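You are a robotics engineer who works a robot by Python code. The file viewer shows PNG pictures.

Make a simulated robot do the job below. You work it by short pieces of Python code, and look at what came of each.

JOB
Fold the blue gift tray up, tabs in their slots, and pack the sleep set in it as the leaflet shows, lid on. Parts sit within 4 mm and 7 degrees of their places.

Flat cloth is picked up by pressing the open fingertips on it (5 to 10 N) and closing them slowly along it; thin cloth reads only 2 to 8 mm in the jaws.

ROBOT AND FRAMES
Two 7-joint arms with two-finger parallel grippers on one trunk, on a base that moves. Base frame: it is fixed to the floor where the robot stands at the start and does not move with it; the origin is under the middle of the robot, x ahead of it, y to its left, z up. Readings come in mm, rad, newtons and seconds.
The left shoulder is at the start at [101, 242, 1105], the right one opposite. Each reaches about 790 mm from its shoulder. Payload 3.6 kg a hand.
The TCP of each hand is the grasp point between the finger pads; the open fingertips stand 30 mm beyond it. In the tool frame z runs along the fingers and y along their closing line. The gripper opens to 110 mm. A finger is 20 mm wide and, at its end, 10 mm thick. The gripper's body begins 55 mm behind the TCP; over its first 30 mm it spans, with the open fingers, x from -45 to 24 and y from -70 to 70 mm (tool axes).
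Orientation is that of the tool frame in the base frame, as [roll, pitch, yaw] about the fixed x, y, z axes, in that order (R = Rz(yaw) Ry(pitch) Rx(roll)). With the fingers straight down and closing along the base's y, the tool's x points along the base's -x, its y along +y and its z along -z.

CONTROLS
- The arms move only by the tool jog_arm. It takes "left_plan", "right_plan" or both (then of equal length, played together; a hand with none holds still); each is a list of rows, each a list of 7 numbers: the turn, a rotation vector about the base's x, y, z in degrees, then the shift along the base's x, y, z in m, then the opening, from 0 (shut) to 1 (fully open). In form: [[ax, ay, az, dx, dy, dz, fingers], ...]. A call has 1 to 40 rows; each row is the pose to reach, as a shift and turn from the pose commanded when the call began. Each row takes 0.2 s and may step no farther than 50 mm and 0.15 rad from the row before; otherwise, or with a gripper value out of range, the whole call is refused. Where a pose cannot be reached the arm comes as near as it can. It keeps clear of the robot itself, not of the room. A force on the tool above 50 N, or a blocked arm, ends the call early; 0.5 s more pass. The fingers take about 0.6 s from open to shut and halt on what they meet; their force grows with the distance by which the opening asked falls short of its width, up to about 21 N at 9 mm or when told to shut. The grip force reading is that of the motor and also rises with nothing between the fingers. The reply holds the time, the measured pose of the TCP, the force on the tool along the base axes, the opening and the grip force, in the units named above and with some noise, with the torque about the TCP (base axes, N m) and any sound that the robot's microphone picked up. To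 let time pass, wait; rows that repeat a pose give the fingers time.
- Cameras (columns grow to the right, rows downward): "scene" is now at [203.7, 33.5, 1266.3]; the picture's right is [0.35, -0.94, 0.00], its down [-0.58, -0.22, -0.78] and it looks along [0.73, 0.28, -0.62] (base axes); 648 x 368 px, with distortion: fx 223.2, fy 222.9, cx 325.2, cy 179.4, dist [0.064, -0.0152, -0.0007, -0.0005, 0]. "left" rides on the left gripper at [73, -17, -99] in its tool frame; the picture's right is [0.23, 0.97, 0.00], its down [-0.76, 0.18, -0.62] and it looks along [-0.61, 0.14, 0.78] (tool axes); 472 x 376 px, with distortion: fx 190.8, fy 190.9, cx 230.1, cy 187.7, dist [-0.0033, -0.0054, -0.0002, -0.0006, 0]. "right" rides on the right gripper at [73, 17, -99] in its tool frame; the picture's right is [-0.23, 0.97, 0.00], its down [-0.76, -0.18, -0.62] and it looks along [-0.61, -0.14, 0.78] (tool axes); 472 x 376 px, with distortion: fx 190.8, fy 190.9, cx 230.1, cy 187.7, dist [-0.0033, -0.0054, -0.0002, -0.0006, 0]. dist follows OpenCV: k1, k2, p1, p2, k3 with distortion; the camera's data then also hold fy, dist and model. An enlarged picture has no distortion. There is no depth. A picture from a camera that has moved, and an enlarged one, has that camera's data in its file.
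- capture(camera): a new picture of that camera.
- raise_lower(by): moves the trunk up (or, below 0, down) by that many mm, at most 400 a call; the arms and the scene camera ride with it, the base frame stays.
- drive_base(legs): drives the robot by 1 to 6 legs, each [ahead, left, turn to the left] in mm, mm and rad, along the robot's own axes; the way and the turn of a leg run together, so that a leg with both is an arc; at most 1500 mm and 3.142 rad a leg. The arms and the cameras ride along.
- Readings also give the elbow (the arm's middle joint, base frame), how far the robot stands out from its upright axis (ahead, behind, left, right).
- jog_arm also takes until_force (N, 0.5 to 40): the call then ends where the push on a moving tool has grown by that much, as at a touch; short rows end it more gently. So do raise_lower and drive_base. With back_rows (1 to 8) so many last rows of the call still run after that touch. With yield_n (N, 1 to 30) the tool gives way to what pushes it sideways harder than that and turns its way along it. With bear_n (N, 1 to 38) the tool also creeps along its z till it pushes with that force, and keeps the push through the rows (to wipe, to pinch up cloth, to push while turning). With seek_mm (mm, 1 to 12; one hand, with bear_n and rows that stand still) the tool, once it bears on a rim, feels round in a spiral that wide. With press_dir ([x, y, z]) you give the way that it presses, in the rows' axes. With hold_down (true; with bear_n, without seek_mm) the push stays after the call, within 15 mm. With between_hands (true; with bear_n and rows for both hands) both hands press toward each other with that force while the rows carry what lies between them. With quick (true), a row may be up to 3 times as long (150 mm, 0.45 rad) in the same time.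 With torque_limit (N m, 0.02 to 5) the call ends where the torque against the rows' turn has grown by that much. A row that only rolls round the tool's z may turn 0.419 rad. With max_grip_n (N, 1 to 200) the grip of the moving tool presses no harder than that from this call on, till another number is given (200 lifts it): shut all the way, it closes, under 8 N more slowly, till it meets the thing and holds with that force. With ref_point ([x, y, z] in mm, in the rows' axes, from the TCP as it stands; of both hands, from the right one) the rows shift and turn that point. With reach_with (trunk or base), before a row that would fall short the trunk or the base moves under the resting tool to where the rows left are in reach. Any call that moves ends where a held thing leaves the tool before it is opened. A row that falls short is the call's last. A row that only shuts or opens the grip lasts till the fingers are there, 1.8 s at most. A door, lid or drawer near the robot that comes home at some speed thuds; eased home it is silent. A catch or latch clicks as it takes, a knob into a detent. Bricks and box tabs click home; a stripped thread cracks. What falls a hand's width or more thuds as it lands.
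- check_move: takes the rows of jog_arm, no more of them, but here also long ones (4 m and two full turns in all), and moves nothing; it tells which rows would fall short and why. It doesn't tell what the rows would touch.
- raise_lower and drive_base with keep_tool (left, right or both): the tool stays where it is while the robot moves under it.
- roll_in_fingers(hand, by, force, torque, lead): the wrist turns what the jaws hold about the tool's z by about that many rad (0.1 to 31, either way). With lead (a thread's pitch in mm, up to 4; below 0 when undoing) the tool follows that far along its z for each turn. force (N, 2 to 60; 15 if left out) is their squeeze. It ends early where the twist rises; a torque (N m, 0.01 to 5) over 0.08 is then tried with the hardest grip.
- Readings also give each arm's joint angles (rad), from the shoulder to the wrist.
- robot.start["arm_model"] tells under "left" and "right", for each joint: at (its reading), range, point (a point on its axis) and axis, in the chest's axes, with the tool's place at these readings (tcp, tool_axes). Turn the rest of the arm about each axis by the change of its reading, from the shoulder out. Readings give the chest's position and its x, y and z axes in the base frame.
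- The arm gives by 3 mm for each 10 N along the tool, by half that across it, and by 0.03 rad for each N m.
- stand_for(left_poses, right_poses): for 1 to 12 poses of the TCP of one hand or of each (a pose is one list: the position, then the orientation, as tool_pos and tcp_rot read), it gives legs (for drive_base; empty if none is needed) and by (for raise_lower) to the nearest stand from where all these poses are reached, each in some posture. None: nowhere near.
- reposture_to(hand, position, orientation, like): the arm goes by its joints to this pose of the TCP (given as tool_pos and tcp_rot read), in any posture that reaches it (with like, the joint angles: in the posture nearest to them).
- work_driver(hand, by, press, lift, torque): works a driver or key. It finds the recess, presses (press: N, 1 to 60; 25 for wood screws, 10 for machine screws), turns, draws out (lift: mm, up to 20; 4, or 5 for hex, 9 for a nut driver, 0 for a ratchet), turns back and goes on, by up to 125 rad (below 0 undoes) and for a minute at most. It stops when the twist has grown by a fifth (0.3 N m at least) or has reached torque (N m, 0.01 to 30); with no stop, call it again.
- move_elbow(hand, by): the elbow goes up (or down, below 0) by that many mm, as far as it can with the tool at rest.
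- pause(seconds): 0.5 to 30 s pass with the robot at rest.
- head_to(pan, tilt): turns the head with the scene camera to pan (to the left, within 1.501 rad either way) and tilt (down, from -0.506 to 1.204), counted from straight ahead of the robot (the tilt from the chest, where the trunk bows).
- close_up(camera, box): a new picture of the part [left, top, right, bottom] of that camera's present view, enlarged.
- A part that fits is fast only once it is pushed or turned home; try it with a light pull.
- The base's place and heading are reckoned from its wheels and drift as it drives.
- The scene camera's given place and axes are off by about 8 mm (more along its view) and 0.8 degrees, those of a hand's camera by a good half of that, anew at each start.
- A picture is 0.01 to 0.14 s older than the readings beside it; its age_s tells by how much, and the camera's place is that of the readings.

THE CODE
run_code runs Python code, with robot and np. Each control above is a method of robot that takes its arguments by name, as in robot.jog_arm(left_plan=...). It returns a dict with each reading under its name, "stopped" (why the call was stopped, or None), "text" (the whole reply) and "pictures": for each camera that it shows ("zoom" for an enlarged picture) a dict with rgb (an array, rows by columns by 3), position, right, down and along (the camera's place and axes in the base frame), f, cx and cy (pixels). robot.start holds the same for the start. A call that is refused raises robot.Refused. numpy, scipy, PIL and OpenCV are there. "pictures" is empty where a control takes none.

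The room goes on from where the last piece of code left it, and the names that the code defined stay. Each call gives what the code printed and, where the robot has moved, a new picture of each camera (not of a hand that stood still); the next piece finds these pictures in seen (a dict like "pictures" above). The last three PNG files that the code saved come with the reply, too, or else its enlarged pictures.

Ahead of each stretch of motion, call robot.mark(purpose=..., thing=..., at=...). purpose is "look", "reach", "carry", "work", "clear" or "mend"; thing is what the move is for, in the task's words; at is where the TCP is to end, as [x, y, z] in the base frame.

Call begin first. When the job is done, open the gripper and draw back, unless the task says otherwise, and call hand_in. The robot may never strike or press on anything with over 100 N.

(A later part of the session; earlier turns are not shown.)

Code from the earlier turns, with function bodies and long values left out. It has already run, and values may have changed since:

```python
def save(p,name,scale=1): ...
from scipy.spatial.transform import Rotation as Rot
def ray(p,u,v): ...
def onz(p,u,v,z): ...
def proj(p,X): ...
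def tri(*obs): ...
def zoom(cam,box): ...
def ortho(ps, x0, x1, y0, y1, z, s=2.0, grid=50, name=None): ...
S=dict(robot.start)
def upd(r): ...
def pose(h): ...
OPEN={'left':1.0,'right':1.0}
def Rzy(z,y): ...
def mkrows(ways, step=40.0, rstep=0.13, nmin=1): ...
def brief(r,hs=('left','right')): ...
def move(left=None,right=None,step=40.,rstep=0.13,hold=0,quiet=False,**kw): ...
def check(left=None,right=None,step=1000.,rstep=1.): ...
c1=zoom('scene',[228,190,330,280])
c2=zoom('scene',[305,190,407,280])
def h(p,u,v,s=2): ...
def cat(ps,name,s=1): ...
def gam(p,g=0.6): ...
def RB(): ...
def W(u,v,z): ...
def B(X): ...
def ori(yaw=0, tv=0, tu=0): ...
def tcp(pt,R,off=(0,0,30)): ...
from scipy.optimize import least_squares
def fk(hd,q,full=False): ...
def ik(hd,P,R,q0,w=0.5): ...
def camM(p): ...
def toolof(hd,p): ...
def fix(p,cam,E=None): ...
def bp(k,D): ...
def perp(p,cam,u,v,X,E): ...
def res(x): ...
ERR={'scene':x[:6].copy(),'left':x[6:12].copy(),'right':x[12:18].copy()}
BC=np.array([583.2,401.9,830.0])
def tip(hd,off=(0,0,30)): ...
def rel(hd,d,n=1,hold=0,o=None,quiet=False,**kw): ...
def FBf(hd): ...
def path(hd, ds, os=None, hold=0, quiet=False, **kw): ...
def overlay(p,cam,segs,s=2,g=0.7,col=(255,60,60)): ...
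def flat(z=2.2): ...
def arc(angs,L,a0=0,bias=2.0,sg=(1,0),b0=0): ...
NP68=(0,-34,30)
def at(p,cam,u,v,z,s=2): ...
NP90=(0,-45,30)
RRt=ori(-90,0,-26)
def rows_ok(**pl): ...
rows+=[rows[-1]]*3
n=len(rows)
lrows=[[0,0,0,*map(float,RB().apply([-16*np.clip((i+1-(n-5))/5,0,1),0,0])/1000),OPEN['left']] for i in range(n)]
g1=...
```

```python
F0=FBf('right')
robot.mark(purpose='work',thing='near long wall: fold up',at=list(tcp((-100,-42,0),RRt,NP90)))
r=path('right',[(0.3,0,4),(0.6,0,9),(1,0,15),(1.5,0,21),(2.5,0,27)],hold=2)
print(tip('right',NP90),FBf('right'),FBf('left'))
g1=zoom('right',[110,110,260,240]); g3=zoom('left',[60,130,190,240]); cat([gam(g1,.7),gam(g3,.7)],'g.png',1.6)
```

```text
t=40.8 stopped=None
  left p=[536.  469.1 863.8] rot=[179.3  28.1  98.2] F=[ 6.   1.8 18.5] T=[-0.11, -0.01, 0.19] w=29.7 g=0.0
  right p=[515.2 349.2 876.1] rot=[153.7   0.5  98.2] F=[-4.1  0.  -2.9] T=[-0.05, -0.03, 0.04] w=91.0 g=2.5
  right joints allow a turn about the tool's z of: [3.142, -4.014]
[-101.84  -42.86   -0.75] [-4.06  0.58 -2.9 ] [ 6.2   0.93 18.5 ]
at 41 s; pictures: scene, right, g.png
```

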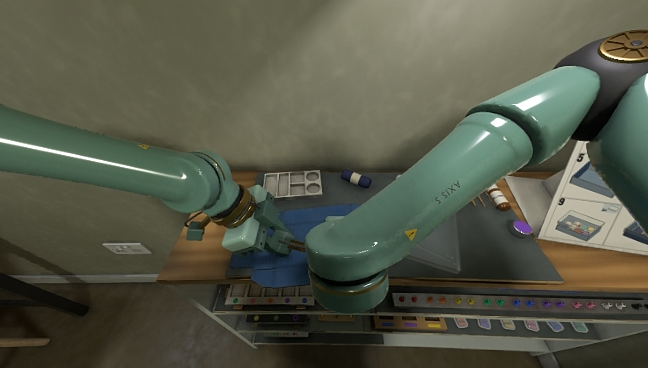

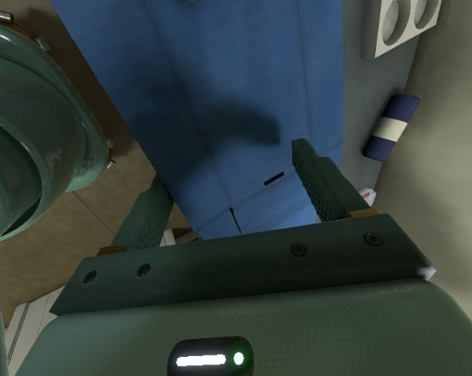

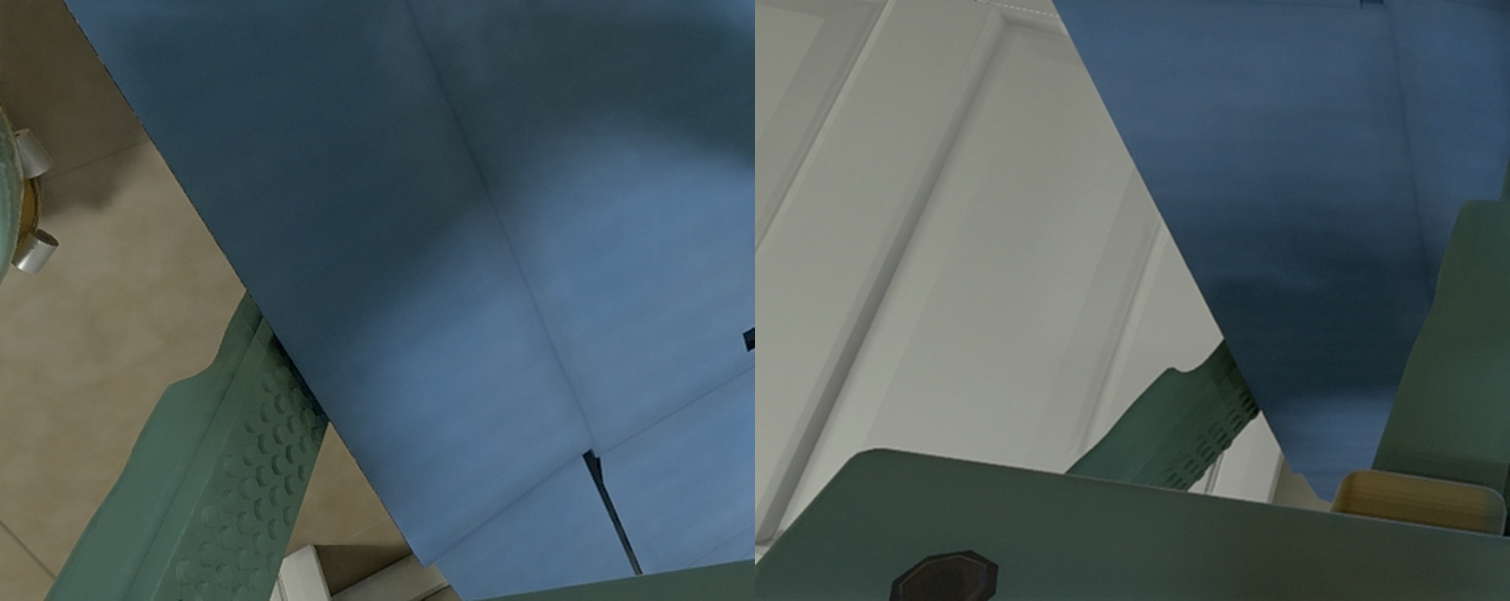

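```python
g1=zoom('right',[140,100,370,250]); g2=zoom('left',[90,50,290,230]); g3=zoom('scene',[235,195,375,300])
cat([gam(g1,.7),gam(g2,.7)],'g.png',2); cat([gam(g3,.7)],'g2.png',2)
```

```text
at 41 s; pictures: g.png, g2.png
```

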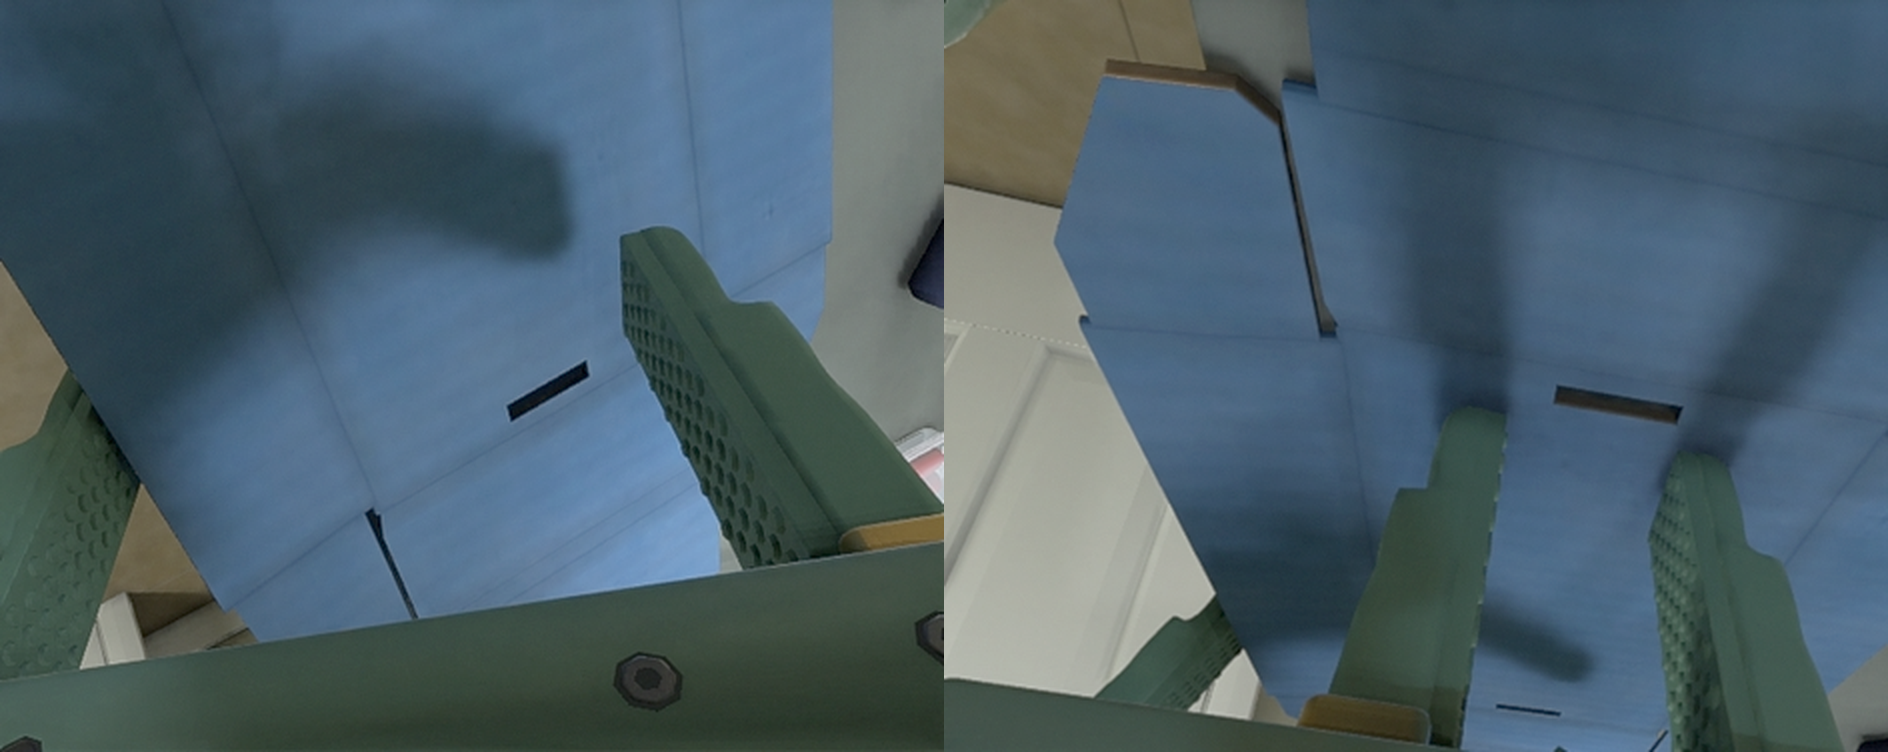

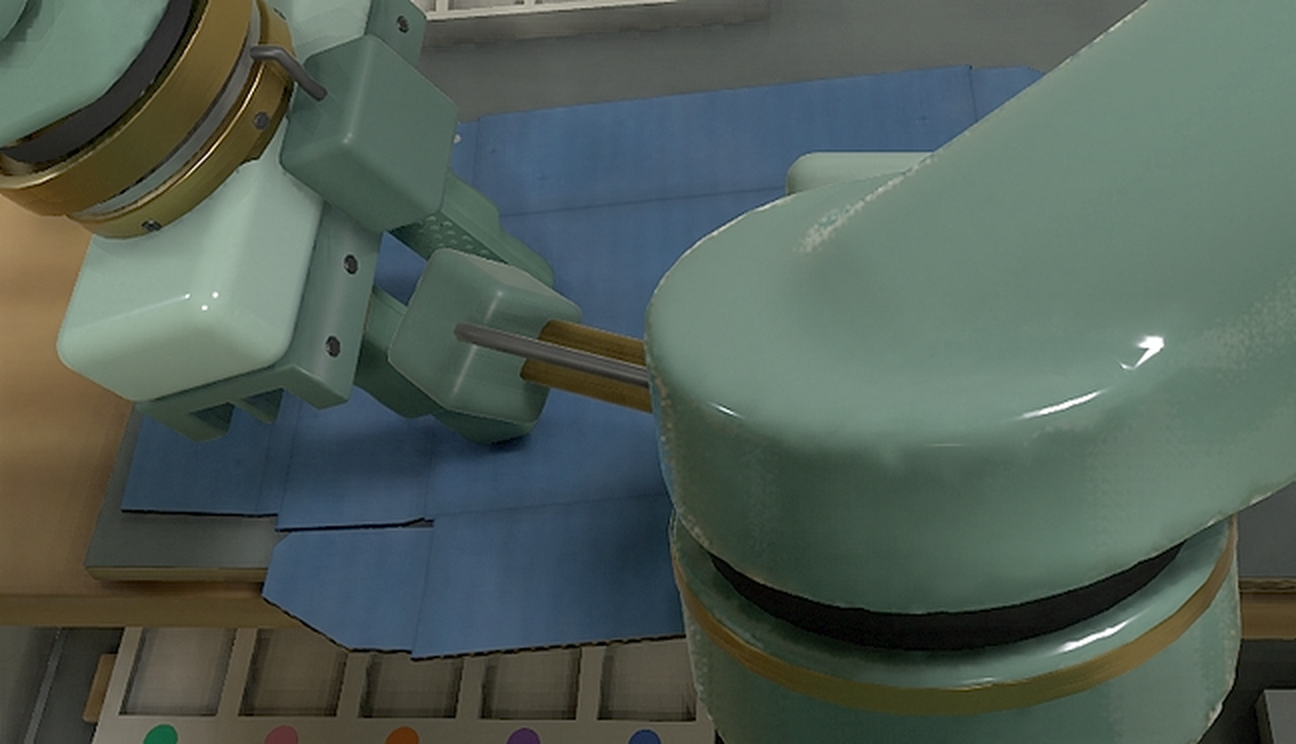

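```python
TH=2.8
G=dict(a=46.6,Lw=38.5,b=80.6,c=83.6,e=39.4,st=6.55,inn=36.4)
AK=['n','f','eLn','eLf','eRn','eRf','wL','sL','iL','wR','sR','iR']
def mpt(k,A,side=1):
    # k=(panel,p,q) in flat blank coordinates (u,v); side=+1 upper (inner) face, -1 lower (outer) face
    pan,u,v=k[:3]; side=k[3] if len(k)>3 else side
    X=np.array([u,v,side*TH/2],float)
    def rot(X,o,ax,deg): return np.array(o)+Rot.from_rotvec(np.array(ax,float)*np.radians(deg)).apply(X-np.array(o))
    su=1 if u>0 else -1; sv=1 if v>0 else -1; E='L' if sv>0 else 'R'; Wl='f' if su>0 else 'n'
    if pan=='ear': X=rot(X,(0,sv*G['b'],0),(sv,0,0),A['e'+E+Wl])
    if pan in('ear','wall'): X=rot(X,(su*G['a'],0,0),(0,-su,0),A[Wl])
    if pan=='inner': X=rot(X,(0,sv*(G['c']+G['e']+G['st']),0),(sv,0,0),A['i'+E])
    if pan in('inner','strip'): X=rot(X,(0,sv*(G['c']+G['e']),0),(sv,0,0),A['s'+E])
    if pan in('inner','strip','end'): X=rot(X,(0,sv*G['c'],0),(sv,0,0),A['w'+E])
    R=Rot.from_euler('xyz',[A['rx'],A['ry'],A['yaw']],degrees=True)
    return R.apply(X)+[A['u'],A['v'],A['z']]
A={k:0. for k in AK}; A.update(u=-33,v=0,z=1.7,rx=0,ry=0,yaw=2)
def outline(A,side=1):
    sg=[]
    for su in(1,-1):
        sg.append([('wall',su*46.61,80.6),('wall',su*85.1,80.6),('wall',su*85.1,-80.6),('wall',su*46.61,-80.6),('wall',su*46.61,80.6)])
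        for sv in(1,-1):
            sg.append([('ear',su*u,sv*v) for u,v in[(83.3,80.61),(82.4,97.4),(67.6,122.4),(54,122.4),(49.5,117),(49.5,80.61)]])
    for sv in(1,-1):
        sg.append([('end',u,sv*v) for u,v in[(-46.6,83.61),(-47.9,90),(-47.9,123),(47.9,123),(47.9,90),(46.6,83.61),(-46.6,83.61)]])
        sg.append([('inner',u,sv*v) for u,v in[(-44,129.55),(-41,166),(-11,166),(-9,169.5),(9,169.5),(11,166),(41,166),(44,129.55),(-44,129.55)]])
        sg.append([('floor',u,sv*v) for u,v in[(-10.9,74.8),(10.9,74.8),(10.9,79.3),(-10.9,79.3),(-10.9,74.8)]])
    return [[mpt(k,A,side) for k in s_] for s_ in sg]
def fitA(obs,free,A0):
    def f(x):
        A_=dict(A0);A_.update(zip(free,x)); o=[]
        for k,cam,(p,u,v) in obs: o+=list(perp(p,cam,u,v,W(*mpt(k,A_)),ERR))
        return np.r_[o,1e-3*(x-[A0[k] for k in free])]
    s=least_squares(f,[A0[k] for k in free],loss='soft_l1'); A_=dict(A0);A_.update(zip(free,map(float,s.x)))
    print({k:round(A_[k],1) for k in free},'res',np.linalg.norm(s.fun[:2*len(obs)].reshape(-1,2),axis=1).round(1)); return A_
obs=[(('floor',-10.9,-74.8),'right',h(g1,507,404)),(('floor',10.9,-74.8),'right',h(g1,586,361)),(('floor',-46.6,-83.6),'right',h(g1,381,515)),(('wall',-85.1,-80.6),'right',h(g1,226,612)),(('wall',85.1,-80.6),'right',h(g1,831,240)),
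(('floor',-10.9,74.8),'left',h(g2,610,403)),(('floor',10.9,74.8),'left',h(g2,733,424)),(('floor',-46.6,83.6),'left',h(g2,393,326)),(('wall',-85.1,80.6),'left',h(g2,137,323)),(('ear',-67.6,122.4),'left',h(g2,160,74)),(('end',-47.9,123),'left',h(g2,339,92)),(('floor',-10.9,-79.3),'left',h(g2,553,709)),(('floor',10.9,-79.3),'left',h(g2,616,716)),
(('wall',-85.1,80.6),'scene',h(g3,411,657)),(('wall',85.1,-80.6),'scene',h(g3,971,66)),(('wall',85.1,80.6),'scene',h(g3,481,116)),(('inner',-41,166),'scene',h(g3,122,509)),(('end',-47.9,123),'scene',h(g3,277,527)),(('floor',-46.6,83.6),'scene',h(g3,425,518))]
A=fitA(obs,['u','v','z','rx','ry','yaw','n','f','wL','eLn'],A)
```

```text
{'u': -28.1, 'v': 0.4, 'z': 9.5, 'rx': -6.6, 'ry': -0.1, 'yaw': 3.3, 'n': 8.8, 'f': 0.4, 'wL': 7.6, 'eLn': 6.3} res [1.1 1.  0.8 0.5 1.  0.4 0.6 0.3 0.2 0.9 0.7 1.1 1.7 1.2 1.4 0.7 0.5 0.5 0.6]
at 41 s; pictures: none, as the robot has not moved
```

```python
def ori(yaw=0,tv=0,tu=0,hd=0):
    return RB()*Rot.from_euler('z',hd,degrees=True)*Rot.from_euler('y',tu,degrees=True)*Rot.from_euler('x',-tv,degrees=True)*Rot.from_euler('z',yaw,degrees=True)*Rot.from_euler('xyz',[np.pi,0,np.pi])
RRv=ori(-90,-25,-27,1.5); RLh=ori(-90,28,0,2)
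pl=tip('left'); print(pl)
rr=mkrows({'right':[(tcp((-103,-42,-14),ori(-90,-5,-26),NP90),ori(-90,-5,-26),None),(tcp((-101.5,-28,-26),RRv,NP90),RRv,None)]},step=9,rstep=.1)['right']
ll=mkrows({'left':[(tcp(pl+[0,0,13],RLh),RLh,None),(tcp((-30,18,18),RLh),RLh,16),(tcp((-30,16,10),RLh),RLh,16)]},step=[7,14,8])['left']
n1,n2=len(rr),len(ll); print(n1,n2)
Rr=rr+[rr[-1]]*(n2-1); Ll=[[0,0,0,0,0,0,OPEN['left']]]*(n1-1)+ll
if rows_ok(left_plan=Ll,right_plan=Rr):
    robot.mark(purpose='mend',thing='blue gift tray: hold the floor at its middle',at=list(tcp((-30,16,7),RLh)))
    r=upd(robot.jog_arm(left_plan=Ll,right_plan=Rr)); OPEN['left']=16/110; brief(r)
    print(tip('left',(10,0,30)),tip('right',NP90),FBf('left'),FBf('right'))
```

```text
[-36.79  59.09   7.35]
6 7
right hand would fall short: row 6, 7, 8, 9, 10, 11, 12 (row 6: joint 5 at its end (1 is at the shoulder); short by 3.0 mm and 0.07 rad; another posture of the arm reaches the last pose; with reach_with the robot looks for a place from which the rows are in reach)
at 41 s; pictures: scene
```

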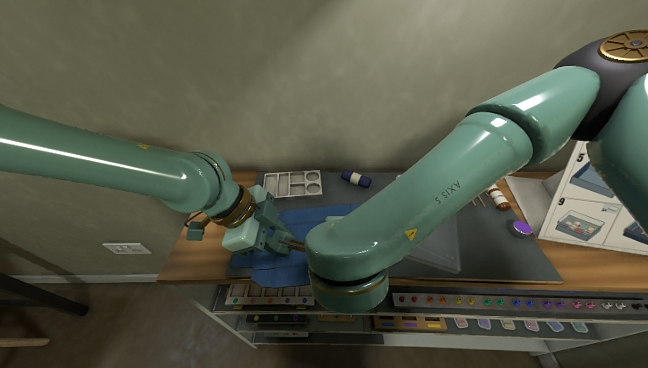

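```python
print(S['right_joint angles'],S['left_joint angles'],B(S['right_elbow']))
def plan_near(tv,tu,vf,vh):
    RRv=ori(-90,tv,tu,1.5)
    rr=mkrows({'right':[(tcp((-103,-42,-14),ori(-90,tv*.2,-26),NP90),ori(-90,tv*.2,-26),None),(tcp((-101.5,vf,-26),RRv,NP90),RRv,None)]},step=9,rstep=.1)['right']
    ll=mkrows({'left':[(tcp(pl+[0,0,13],RLh),RLh,None),(tcp((-30,vh+2,18),RLh),RLh,16),(tcp((-30,vh,10),RLh),RLh,16)]},step=[7,14,8])['left']
    n1,n2=len(rr),len(ll)
    return [[0,0,0,0,0,0,OPEN['left']]]*(n1-1)+ll, rr+[rr[-1]]*(n2-1), RRv
for tv,tu,vf,vh in[(-20,-26,-32,18),(-17,-26,-36,18),(-14,-26,-40,20)]:
    Ll,Rr,RRv=plan_near(tv,tu,vf,vh)
    R1=ori(-90,tv,0,1.5)
    ex=mkrows({'right':[(tcp((-101.5,vf,5),RRv,NP90),RRv,None),(tcp((-62,vf,26),R1,(0,-20,30)),R1,40)]},step=1000,rstep=5)['right']
    print(tv,rows_ok(left_plan=Ll+[Ll[-1]]*2,right_plan=Rr+ex))
```

```text
[2.014, 0.15, -1.951, 2.304, -2.559, 1.74, 0.131] [-0.967, 2.459, 0.866, 2.185, 1.857, -0.637, -0.112] [ -40.51 -279.38  330.  ]
-20 True
-17 True
-14 True
at 41 s; pictures: scene
```

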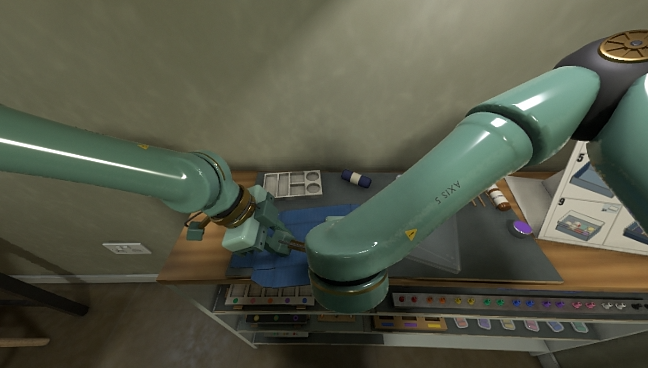

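```python
Ll,Rr,RRv=plan_near(-18,-26,-36,18)
if rows_ok(left_plan=Ll,right_plan=Rr):
    robot.mark(purpose='mend',thing='blue gift tray: hold the floor at its middle',at=list(tcp((-30,18,7),RLh)))
    r=upd(robot.jog_arm(left_plan=Ll,right_plan=Rr)); OPEN['left']=16/110; brief(r)
    print(tip('left',(10,0,30)),tip('right',NP90),FBf('left'),FBf('right'))
    A.update(z=1.7,rx=0,ry=0,n=0,wL=0,eLn=0,f=0)
    g1=zoom('right',[120,60,380,250]); g2=zoom('left',[80,0,330,200]); cat([overlay(g1,'right',outline(A)),overlay(g2,'left',outline(A))],'g.png')
```

```text
t=43.5 stopped=None
  left p=[547.2 430.6 862.9] rot=[-179.6   27.8  100. ] F=[-0.5  2.5  7.2] T=[0.04, -0.05, -0.01] w=16.0 g=0.0
  right p=[517.4 349.2 851. ] rot=[152.7 -16.3 108. ] F=[ 0.4 -0.7  0. ] T=[0.02, -0.04, -0.02] w=90.2 g=0.0
  left joints allow a turn about the tool's z of: [3.142, -2.793] | right joints allow a turn about the tool's z of: [2.967, -4.014]
[-31.61  28.39   1.7 ] [-100.73  -34.2   -24.41] [-0.14  2.55  7.2 ] [ 0.3  -0.75  0.  ]
at 43 s; pictures: scene, right, left, g.png
```

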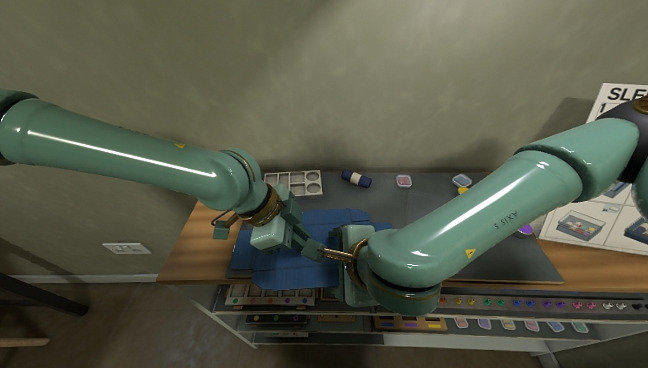

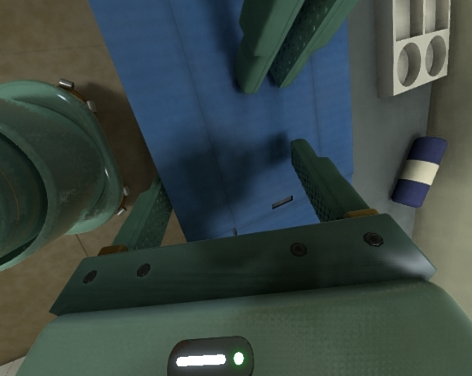

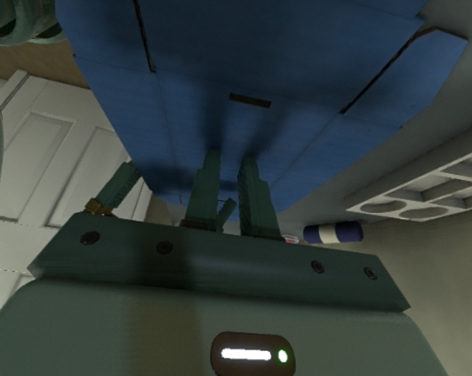

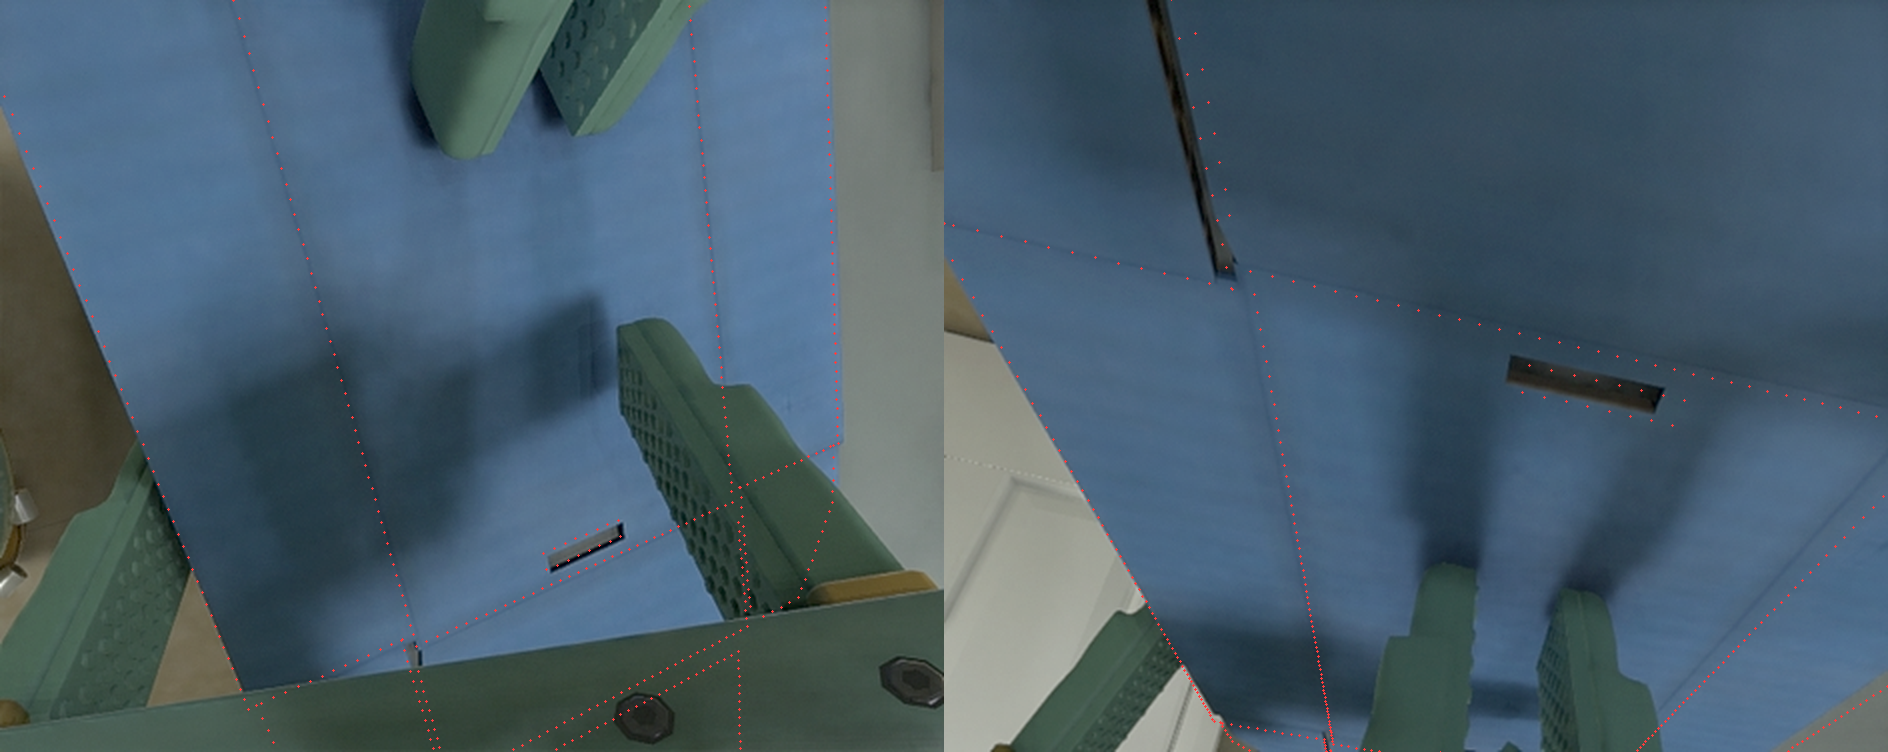

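```python
robot.mark(purpose='work',thing='blue gift tray: hold the floor down',at=list(pose('left')[0]))
r=upd(robot.jog_arm(left_plan=[[0,0,0,0,0,0,OPEN['left']]]*5,bear_n=28,press_dir=[0,0,-1],hold_down=True)); brief(r,['left'])
robot.mark(purpose='work',thing='near long wall: fold up',at=list(tcp((-96,-35,9),RRv,NP90)))
r=path('right',[(0,0,5),(0,0,11),(0,0,17),(0,0,23),(1,0,29),(4,0,33)],hold=2)
print(tip('right',NP90),FBf('right'),FBf('left'))
g1=zoom('right',[110,60,380,250]); g2=zoom('left',[0,0,260,230]); cat([gam(g1,.7),gam(g2,.7)],'g.png',1.6)
```

```text
t=44.7 stopped=None
  left p=[547.  430.6 862.6] rot=[-179.9   28.1   99.8] F=[ 0.   5.3 25.8] T=[0.05, -0.03, -0.01] w=16.0 g=0.1
  left joints allow a turn about the tool's z of: [3.142, -2.793]
t=46.4 stopped=None
  left p=[547.  430.5 862.6] rot=[-180.    28.1   99.8] F=[ 0.1  5.2 28. ] T=[0.0, -0.02, 0.05] w=16.0 g=0.4
  right p=[520.7 347.9 882.3] rot=[152.8 -16.2 108.1] F=[-4.7 -2.  -3.8] T=[-0.04, -0.04, 0.08] w=91.4 g=2.9
  right joints allow a turn about the tool's z of: [3.142, -4.363]
[-97.71 -36.07   6.91] [-4.94 -1.31 -3.8 ] [ 0.84  5.13 28.  ]
at 46 s; pictures: scene, right, g.png
```

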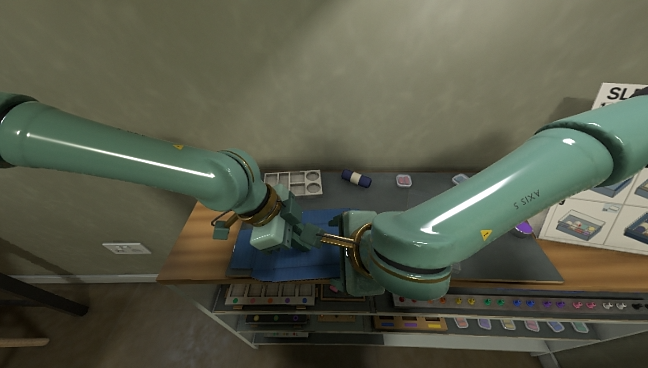

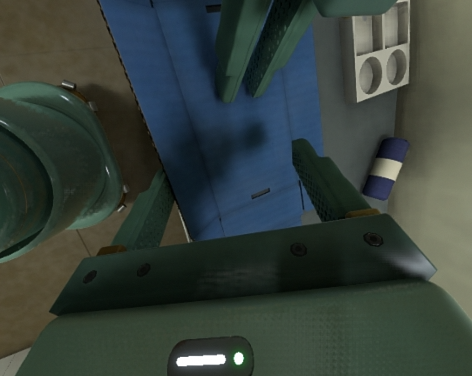

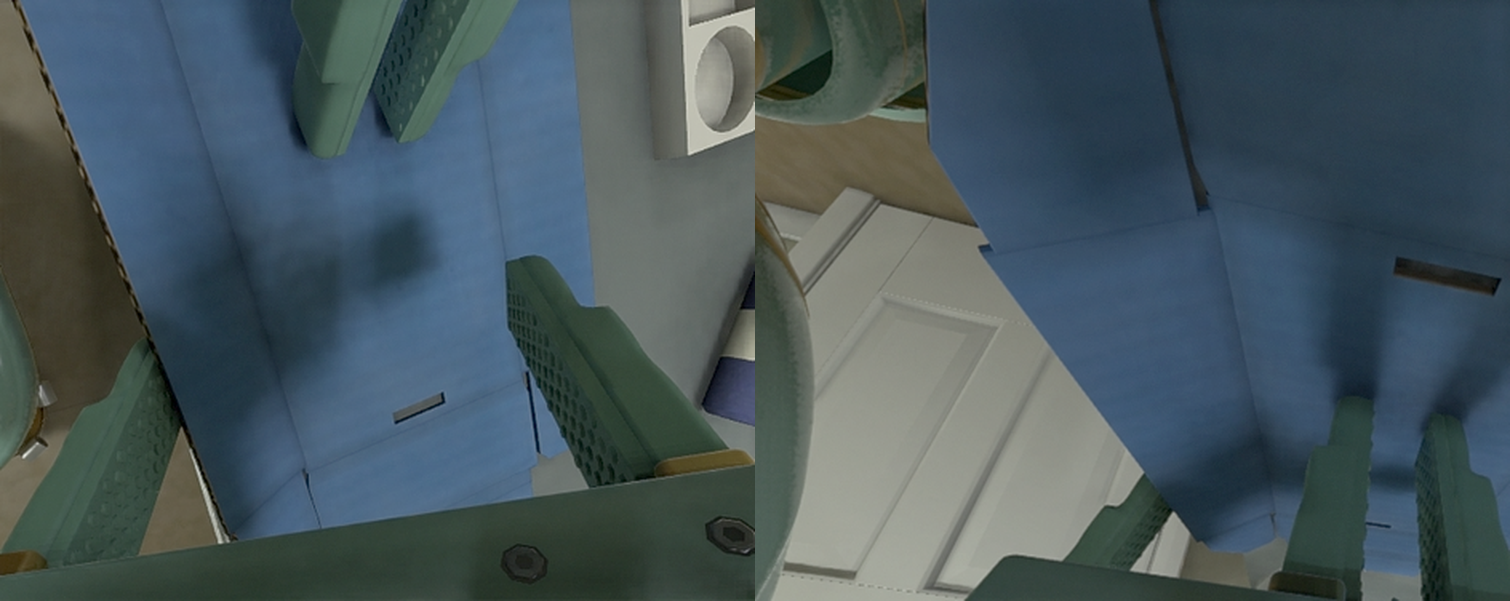

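```python
def tw(pt,R,w,side): return (tcp(pt,R,(0,side*w/2,30)),R,w)
def mv(left=None,right=None,step=40.,rstep=0.13,hold=0,**kw):
    ways={h_:w for h_,w in(('left',left),('right',right)) if w is not None}
    rows=mkrows(ways,step,rstep)
    for h_ in rows: rows[h_]+=[rows[h_][-1]]*hold
    pl={h_+'_plan':rows[h_] for h_ in rows}
    if not rows_ok(**pl): raise RuntimeError('not in reach')
    r=upd(robot.jog_arm(**pl,**kw))
    for h_ in rows: OPEN[h_]=rows[h_][-1][6]
    brief(r,list(ways)); return r
def ftip(hd,side):
    return tip(hd,(0,side*S[hd+'_width']/2,30))
O=lambda tu: ori(-90,-18,tu,3)
robot.mark(purpose='work',thing='near long wall: fold up',at=list(tw((-62,-36,28),O(0),30,-1)[0]))
r=mv(right=[tw((-90,-36,15),O(-24),76,-1),tw((-84,-36,21),O(-18),60,-1),tw((-78,-36,25),O(-9),44,-1),tw((-72,-36,28),O(0),30,-1),tw((-62,-36,28),O(0),30,-1)],step=6,rstep=.09,hold=2)
print(ftip('right',-1),FBf('right'),FBf('left'))
g1=zoom('right',[110,0,380,230]); g2=zoom('left',[30,0,290,230]); cat([gam(g1,.7),gam(g2,.7)],'g.png',2)
```

```text
t=48.7 stopped=None
  right p=[541.1 349.9 886.7] rot=[-179.5  -17.9  100.7] F=[-6.8  1.1 -1.1] T=[-0.02, 0.18, -0.04] w=31.7 g=3.5
  right joints allow a turn about the tool's z of: [4.014, -2.618]
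[-65.58 -37.    28.29] [-6.57  2.06 -1.1 ] [ 3.16  2.98 28.6 ]
at 49 s; pictures: scene, right, g.png
```

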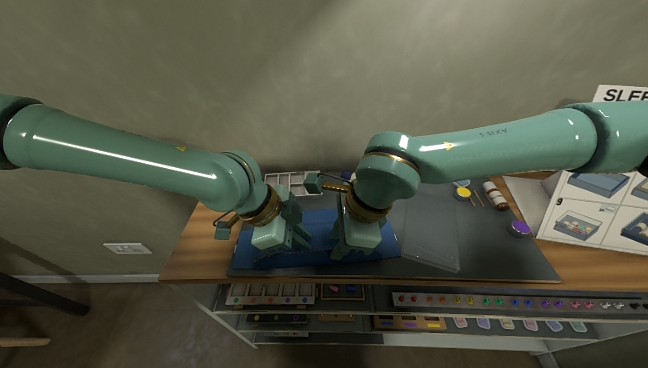

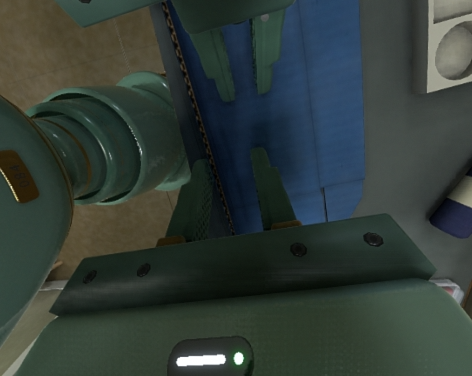

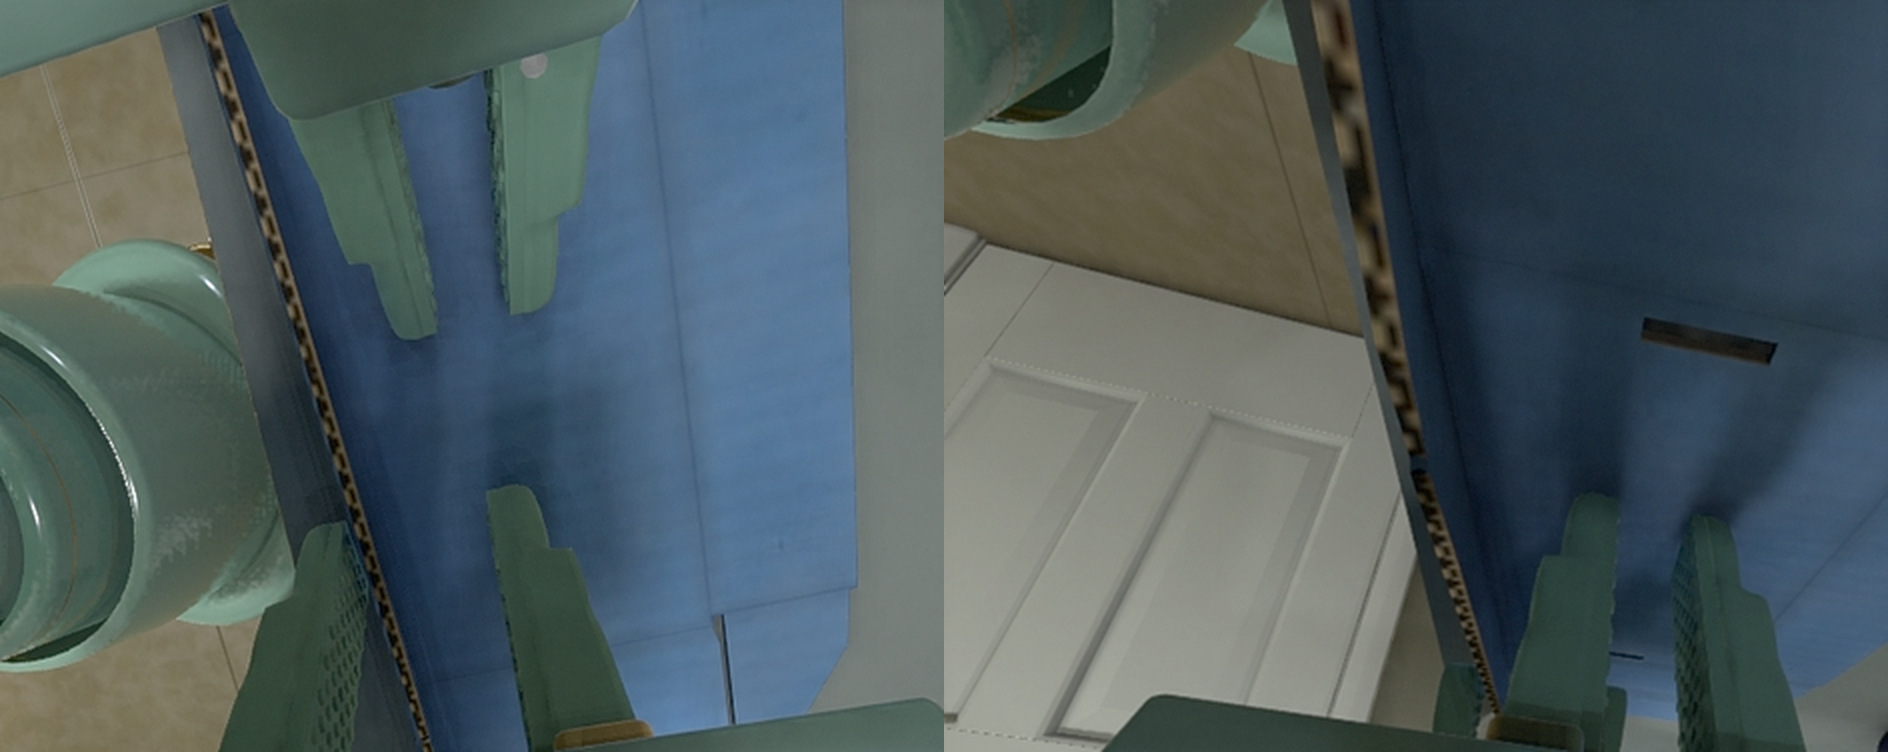

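```python
def fitA(obs,free,A0,show=True):
    def f(x):
        A_=dict(A0);A_.update(zip(free,x)); o=[]
        for k,cam,(p,u,v) in obs:
            if k[0]=='line':
                a,b=W(*mpt(k[1],A_)),W(*mpt(k[2],A_)); oo,d=ray(fix(p,cam),u,v); n=np.cross(b-a,d); o+=[(oo-a)@n/np.linalg.norm(n),0]
            else: o+=list(perp(p,cam,u,v,W(*mpt(k,A_)),ERR))
        return np.r_[o,1e-3*(x-[A0[k] for k in free])]
    s=least_squares(f,[A0[k] for k in free],loss='soft_l1'); A_=dict(A0);A_.update(zip(free,map(float,s.x)))
    if show: print({k:round(A_[k],1) for k in free},'res',np.linalg.norm(s.fun[:2*len(obs)].reshape(-1,2),axis=1).round(1))
    return A_
topn=('line',('wall',-85.1,80.6,0),('wall',-85.1,-80.6,0)); topf=('line',('wall',85.1,80.6,0),('wall',85.1,-80.6,0))
hinf=('line',('floor',46.6,80,1),('floor',46.6,-80,1)); hinn=('line',('floor',-46.6,80,1),('floor',-46.6,-80,1))
obs=[(('wall',-85.1,80.6,0),'left',h(g2,475,472)),(('floor',-10.9,74.8),'left',h(g2,697,337)),(('floor',10.9,74.8),'left',h(g2,828,363)),(topn,'left',h(g2,550,710)),
(topn,'right',h(g1,207,20)),(topn,'right',h(g1,425,745)),(('wall',85.1,-80.6),'right',h(g1,857,586)),(('floor',46.6,-80.6),'right',h(g1,712,616)),(hinf,'right',h(g1,640,0))]
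A.update(n=105);A=fitA(obs,['u','v','yaw','n'],A)
```

```text
{'u': -28.2, 'v': 0.3, 'yaw': 4.4, 'n': 106.1} res [1.5 0.6 0.2 0.8 1.7 0.9 0.5 0.2 1.9]
at 49 s; pictures: none, as the robot has not moved
```

```python
r=path('right',[(-4,0,0),(-9,0,-1),(-14,0,-3),(-18,0,-5)])
print(ftip('right',-1),FBf('right'),FBf('left'))
g1=zoom('right',[110,0,380,230]); g2=zoom('left',[30,0,290,230]); A['n']=90; cat([overlay(g1,'right',outline(A,0)),overlay(g2,'left',outline(A,0))],'g.png')
```

```text
t=50.0 stopped=None
  left p=[546.6 430.2 863. ] rot=[179.9  28.4 100. ] F=[ 1.9  2.3 27.2] T=[-0.07, -0.07, 0.12] w=15.9 g=0.1
  right p=[526.9 347.8 884.3] rot=[-179.6  -17.9  100.8] F=[-1.1 -0.3  1.2] T=[0.01, 0.08, 0.05] w=30.8 g=0.5
  right joints allow a turn about the tool's z of: [4.014, -2.793]
[-79.44 -37.05  25.85] [-1.13 -0.14  1.2 ] [ 2.21  2.01 27.2 ]
at 50 s; pictures: scene, right, g.png
```

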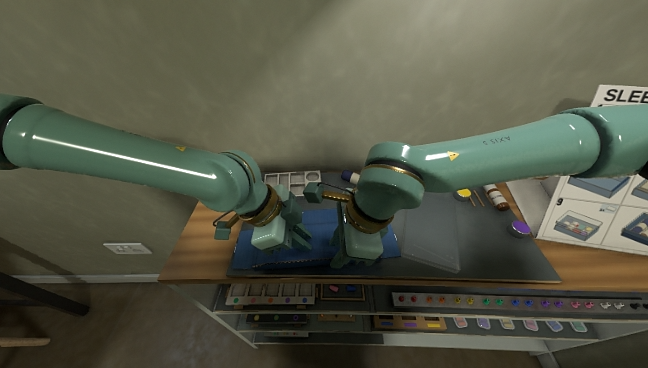

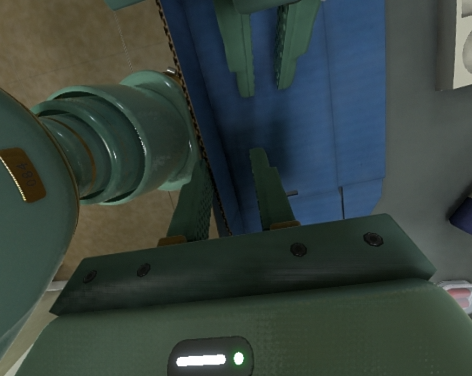

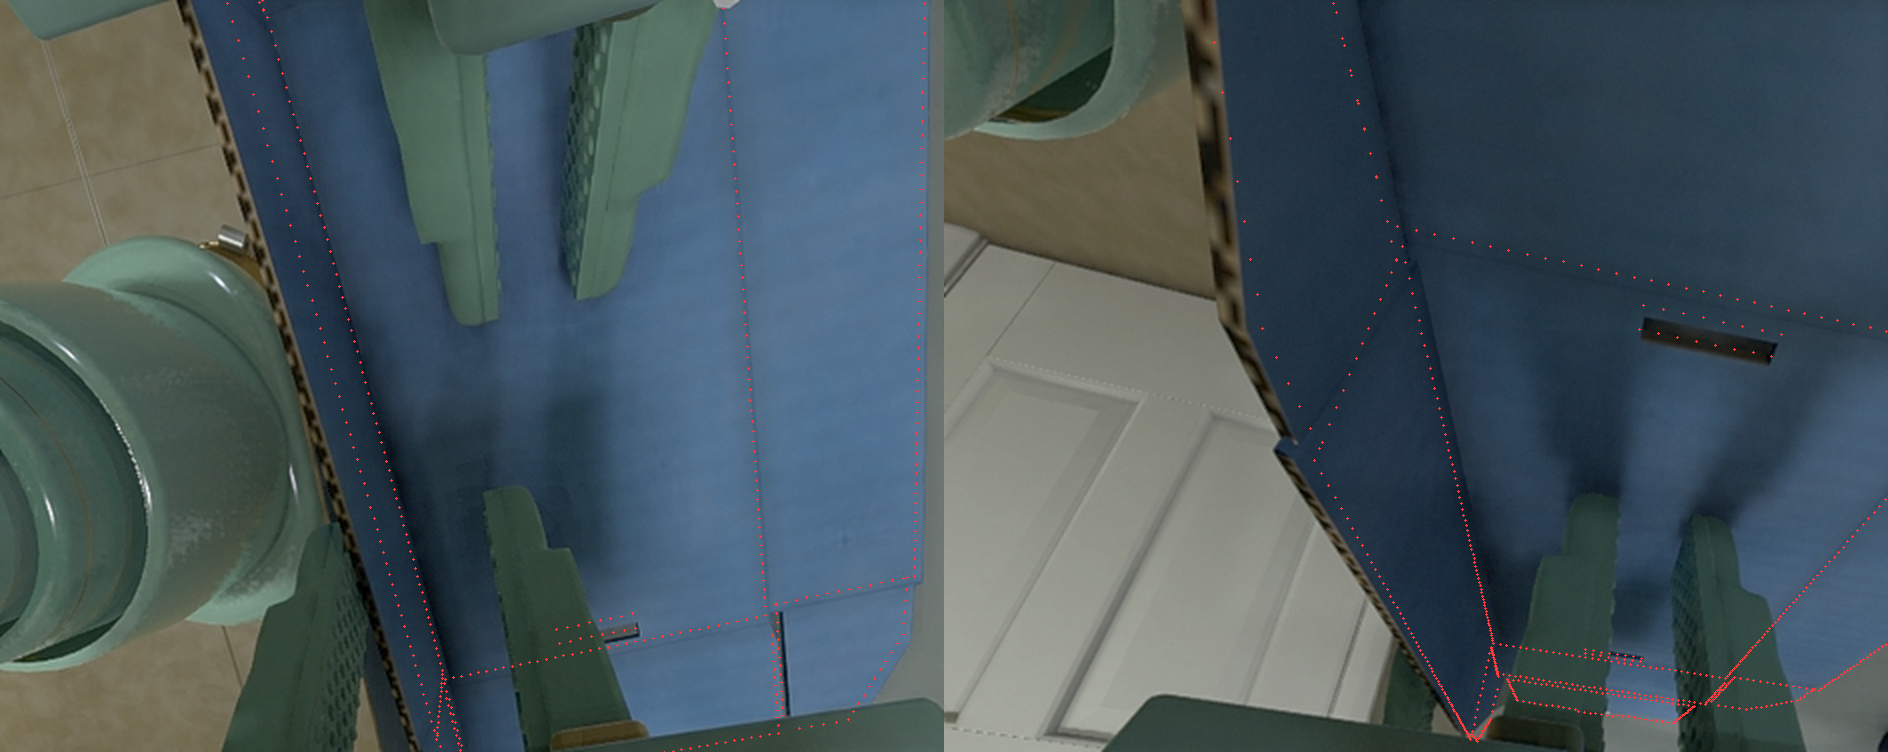

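```python
obs=[(('wall',-85.1,80.6,0),'left',h(g2,338,447)),(('floor',-10.9,74.8),'left',h(g2,697,337)),(('floor',10.9,74.8),'left',h(g2,828,363)),
(topn,'right',h(g1,186,10)),(topn,'right',h(g1,400,740)),(('wall',85.1,-80.6),'right',h(g1,924,581)),(('floor',46.6,-80.6),'right',h(g1,772,612)),(hinf,'right',h(g1,728,20))]
A=fitA(obs,['u','v','yaw','n'],A)
robot.mark(purpose='work',thing='near long wall: fold past upright',at=list(tw((-55,-37,28),O(0),30,-1)[0]))
r=path('right',[(7,0,2),(14,0,4),(20,0,5),(25,0,4.5)],hold=2)
print(ftip('right',-1),FBf('right'),FBf('left'))
g1=zoom('right',[110,0,380,230]); g2=zoom('left',[30,0,290,230]); A['n']=121; cat([overlay(g1,'right',outline(A,0)),overlay(g2,'left',outline(A,0))],'g.png')
```

```text
{'u': -27.3, 'v': -0.7, 'yaw': 4.5, 'n': 78.1} res [3.5 0.9 1.1 0.2 2.  1.  0.7 0.6]
t=51.3 stopped=None
  left p=[546.7 430.2 863. ] rot=[179.8  28.4 100. ] F=[ 2.2  2.8 26.5] T=[-0.07, -0.07, 0.16] w=15.9 g=0.0
  right p=[548.7 351.9 886.5] rot=[-179.2  -18.   100.5] F=[-5.9 -0.7  0.5] T=[-0.03, 0.19, -0.02] w=31.9 g=3.2
  right joints allow a turn about the tool's z of: [4.014, -2.618]
[-58.01 -36.05  28.19] [-5.94  0.15  0.5 ] [ 2.58  2.46 26.5 ]
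at 51 s; pictures: scene, right, g.png
```

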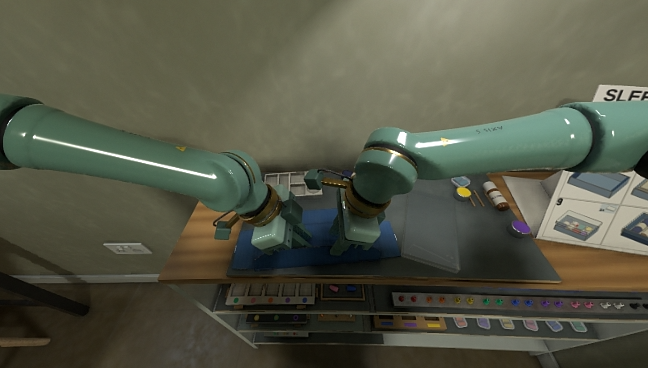

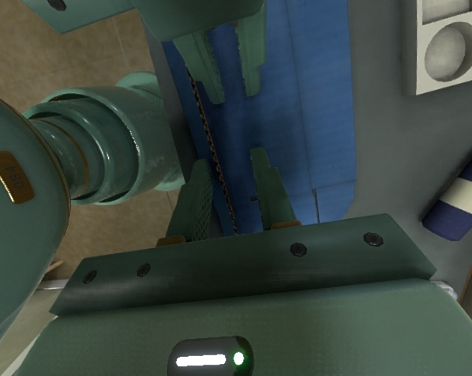

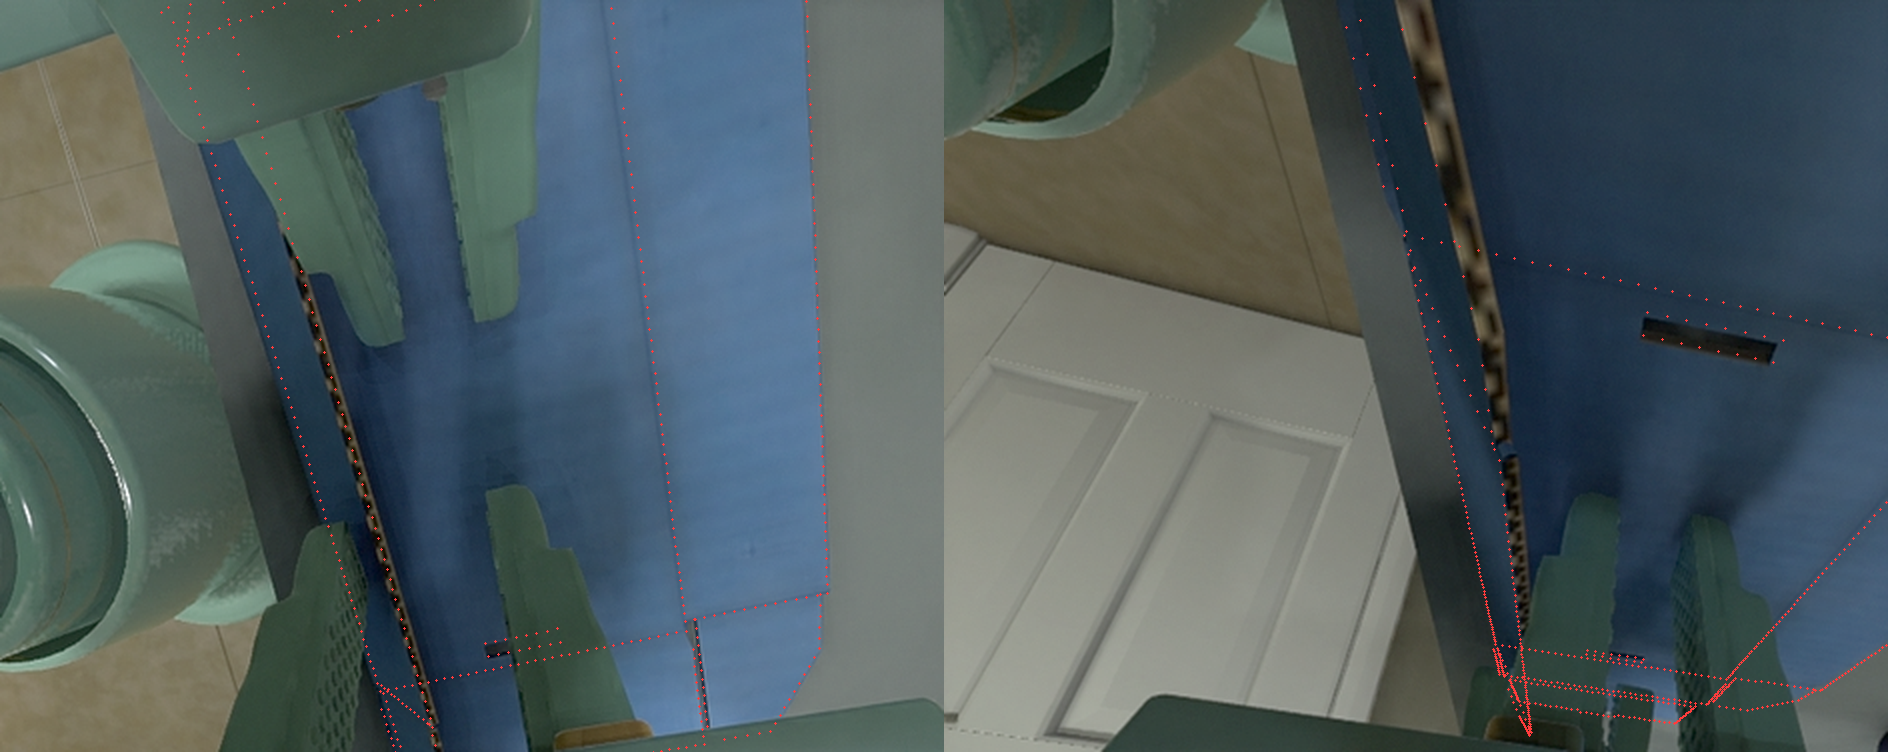

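```python
A['n']=90
pw=mpt(('wall',-46.61,-38,0),A); print(pw)
Rg=ori(-90,-18,0,4.5)
robot.mark(purpose='reach',thing='near long wall',at=list(tcp((pw[0],pw[1],13),Rg)))
r=mv(right=[(tcp((pw[0]+4,pw[1],27),Rg),Rg,26),(tcp((pw[0],pw[1],13),Rg),Rg,20)],step=8)
print(tip('right'),FBf('right'),FBf('left'))
g1=zoom('right',[110,0,380,230]); g2=zoom('left',[30,0,290,230]); cat([overlay(g1,'right',outline(A,0)),overlay(g2,'left',outline(A,0))],'g.png')
```

```text
[-70.78 -42.2    1.71]
t=53.6 stopped=None
  right p=[523.6 340.8 872.8] rot=[179.3 -18.  103.2] F=[-1.6 -0.2  0.5] T=[0.01, -0.03, 0.0] w=20.6 g=0.8
  right joints allow a turn about the tool's z of: [4.014, -2.793]
[-68.14 -42.72  14.27] [-1.61  0.03  0.5 ] [ 2.6   2.66 27.2 ]
at 54 s; pictures: scene, right, g.png
```

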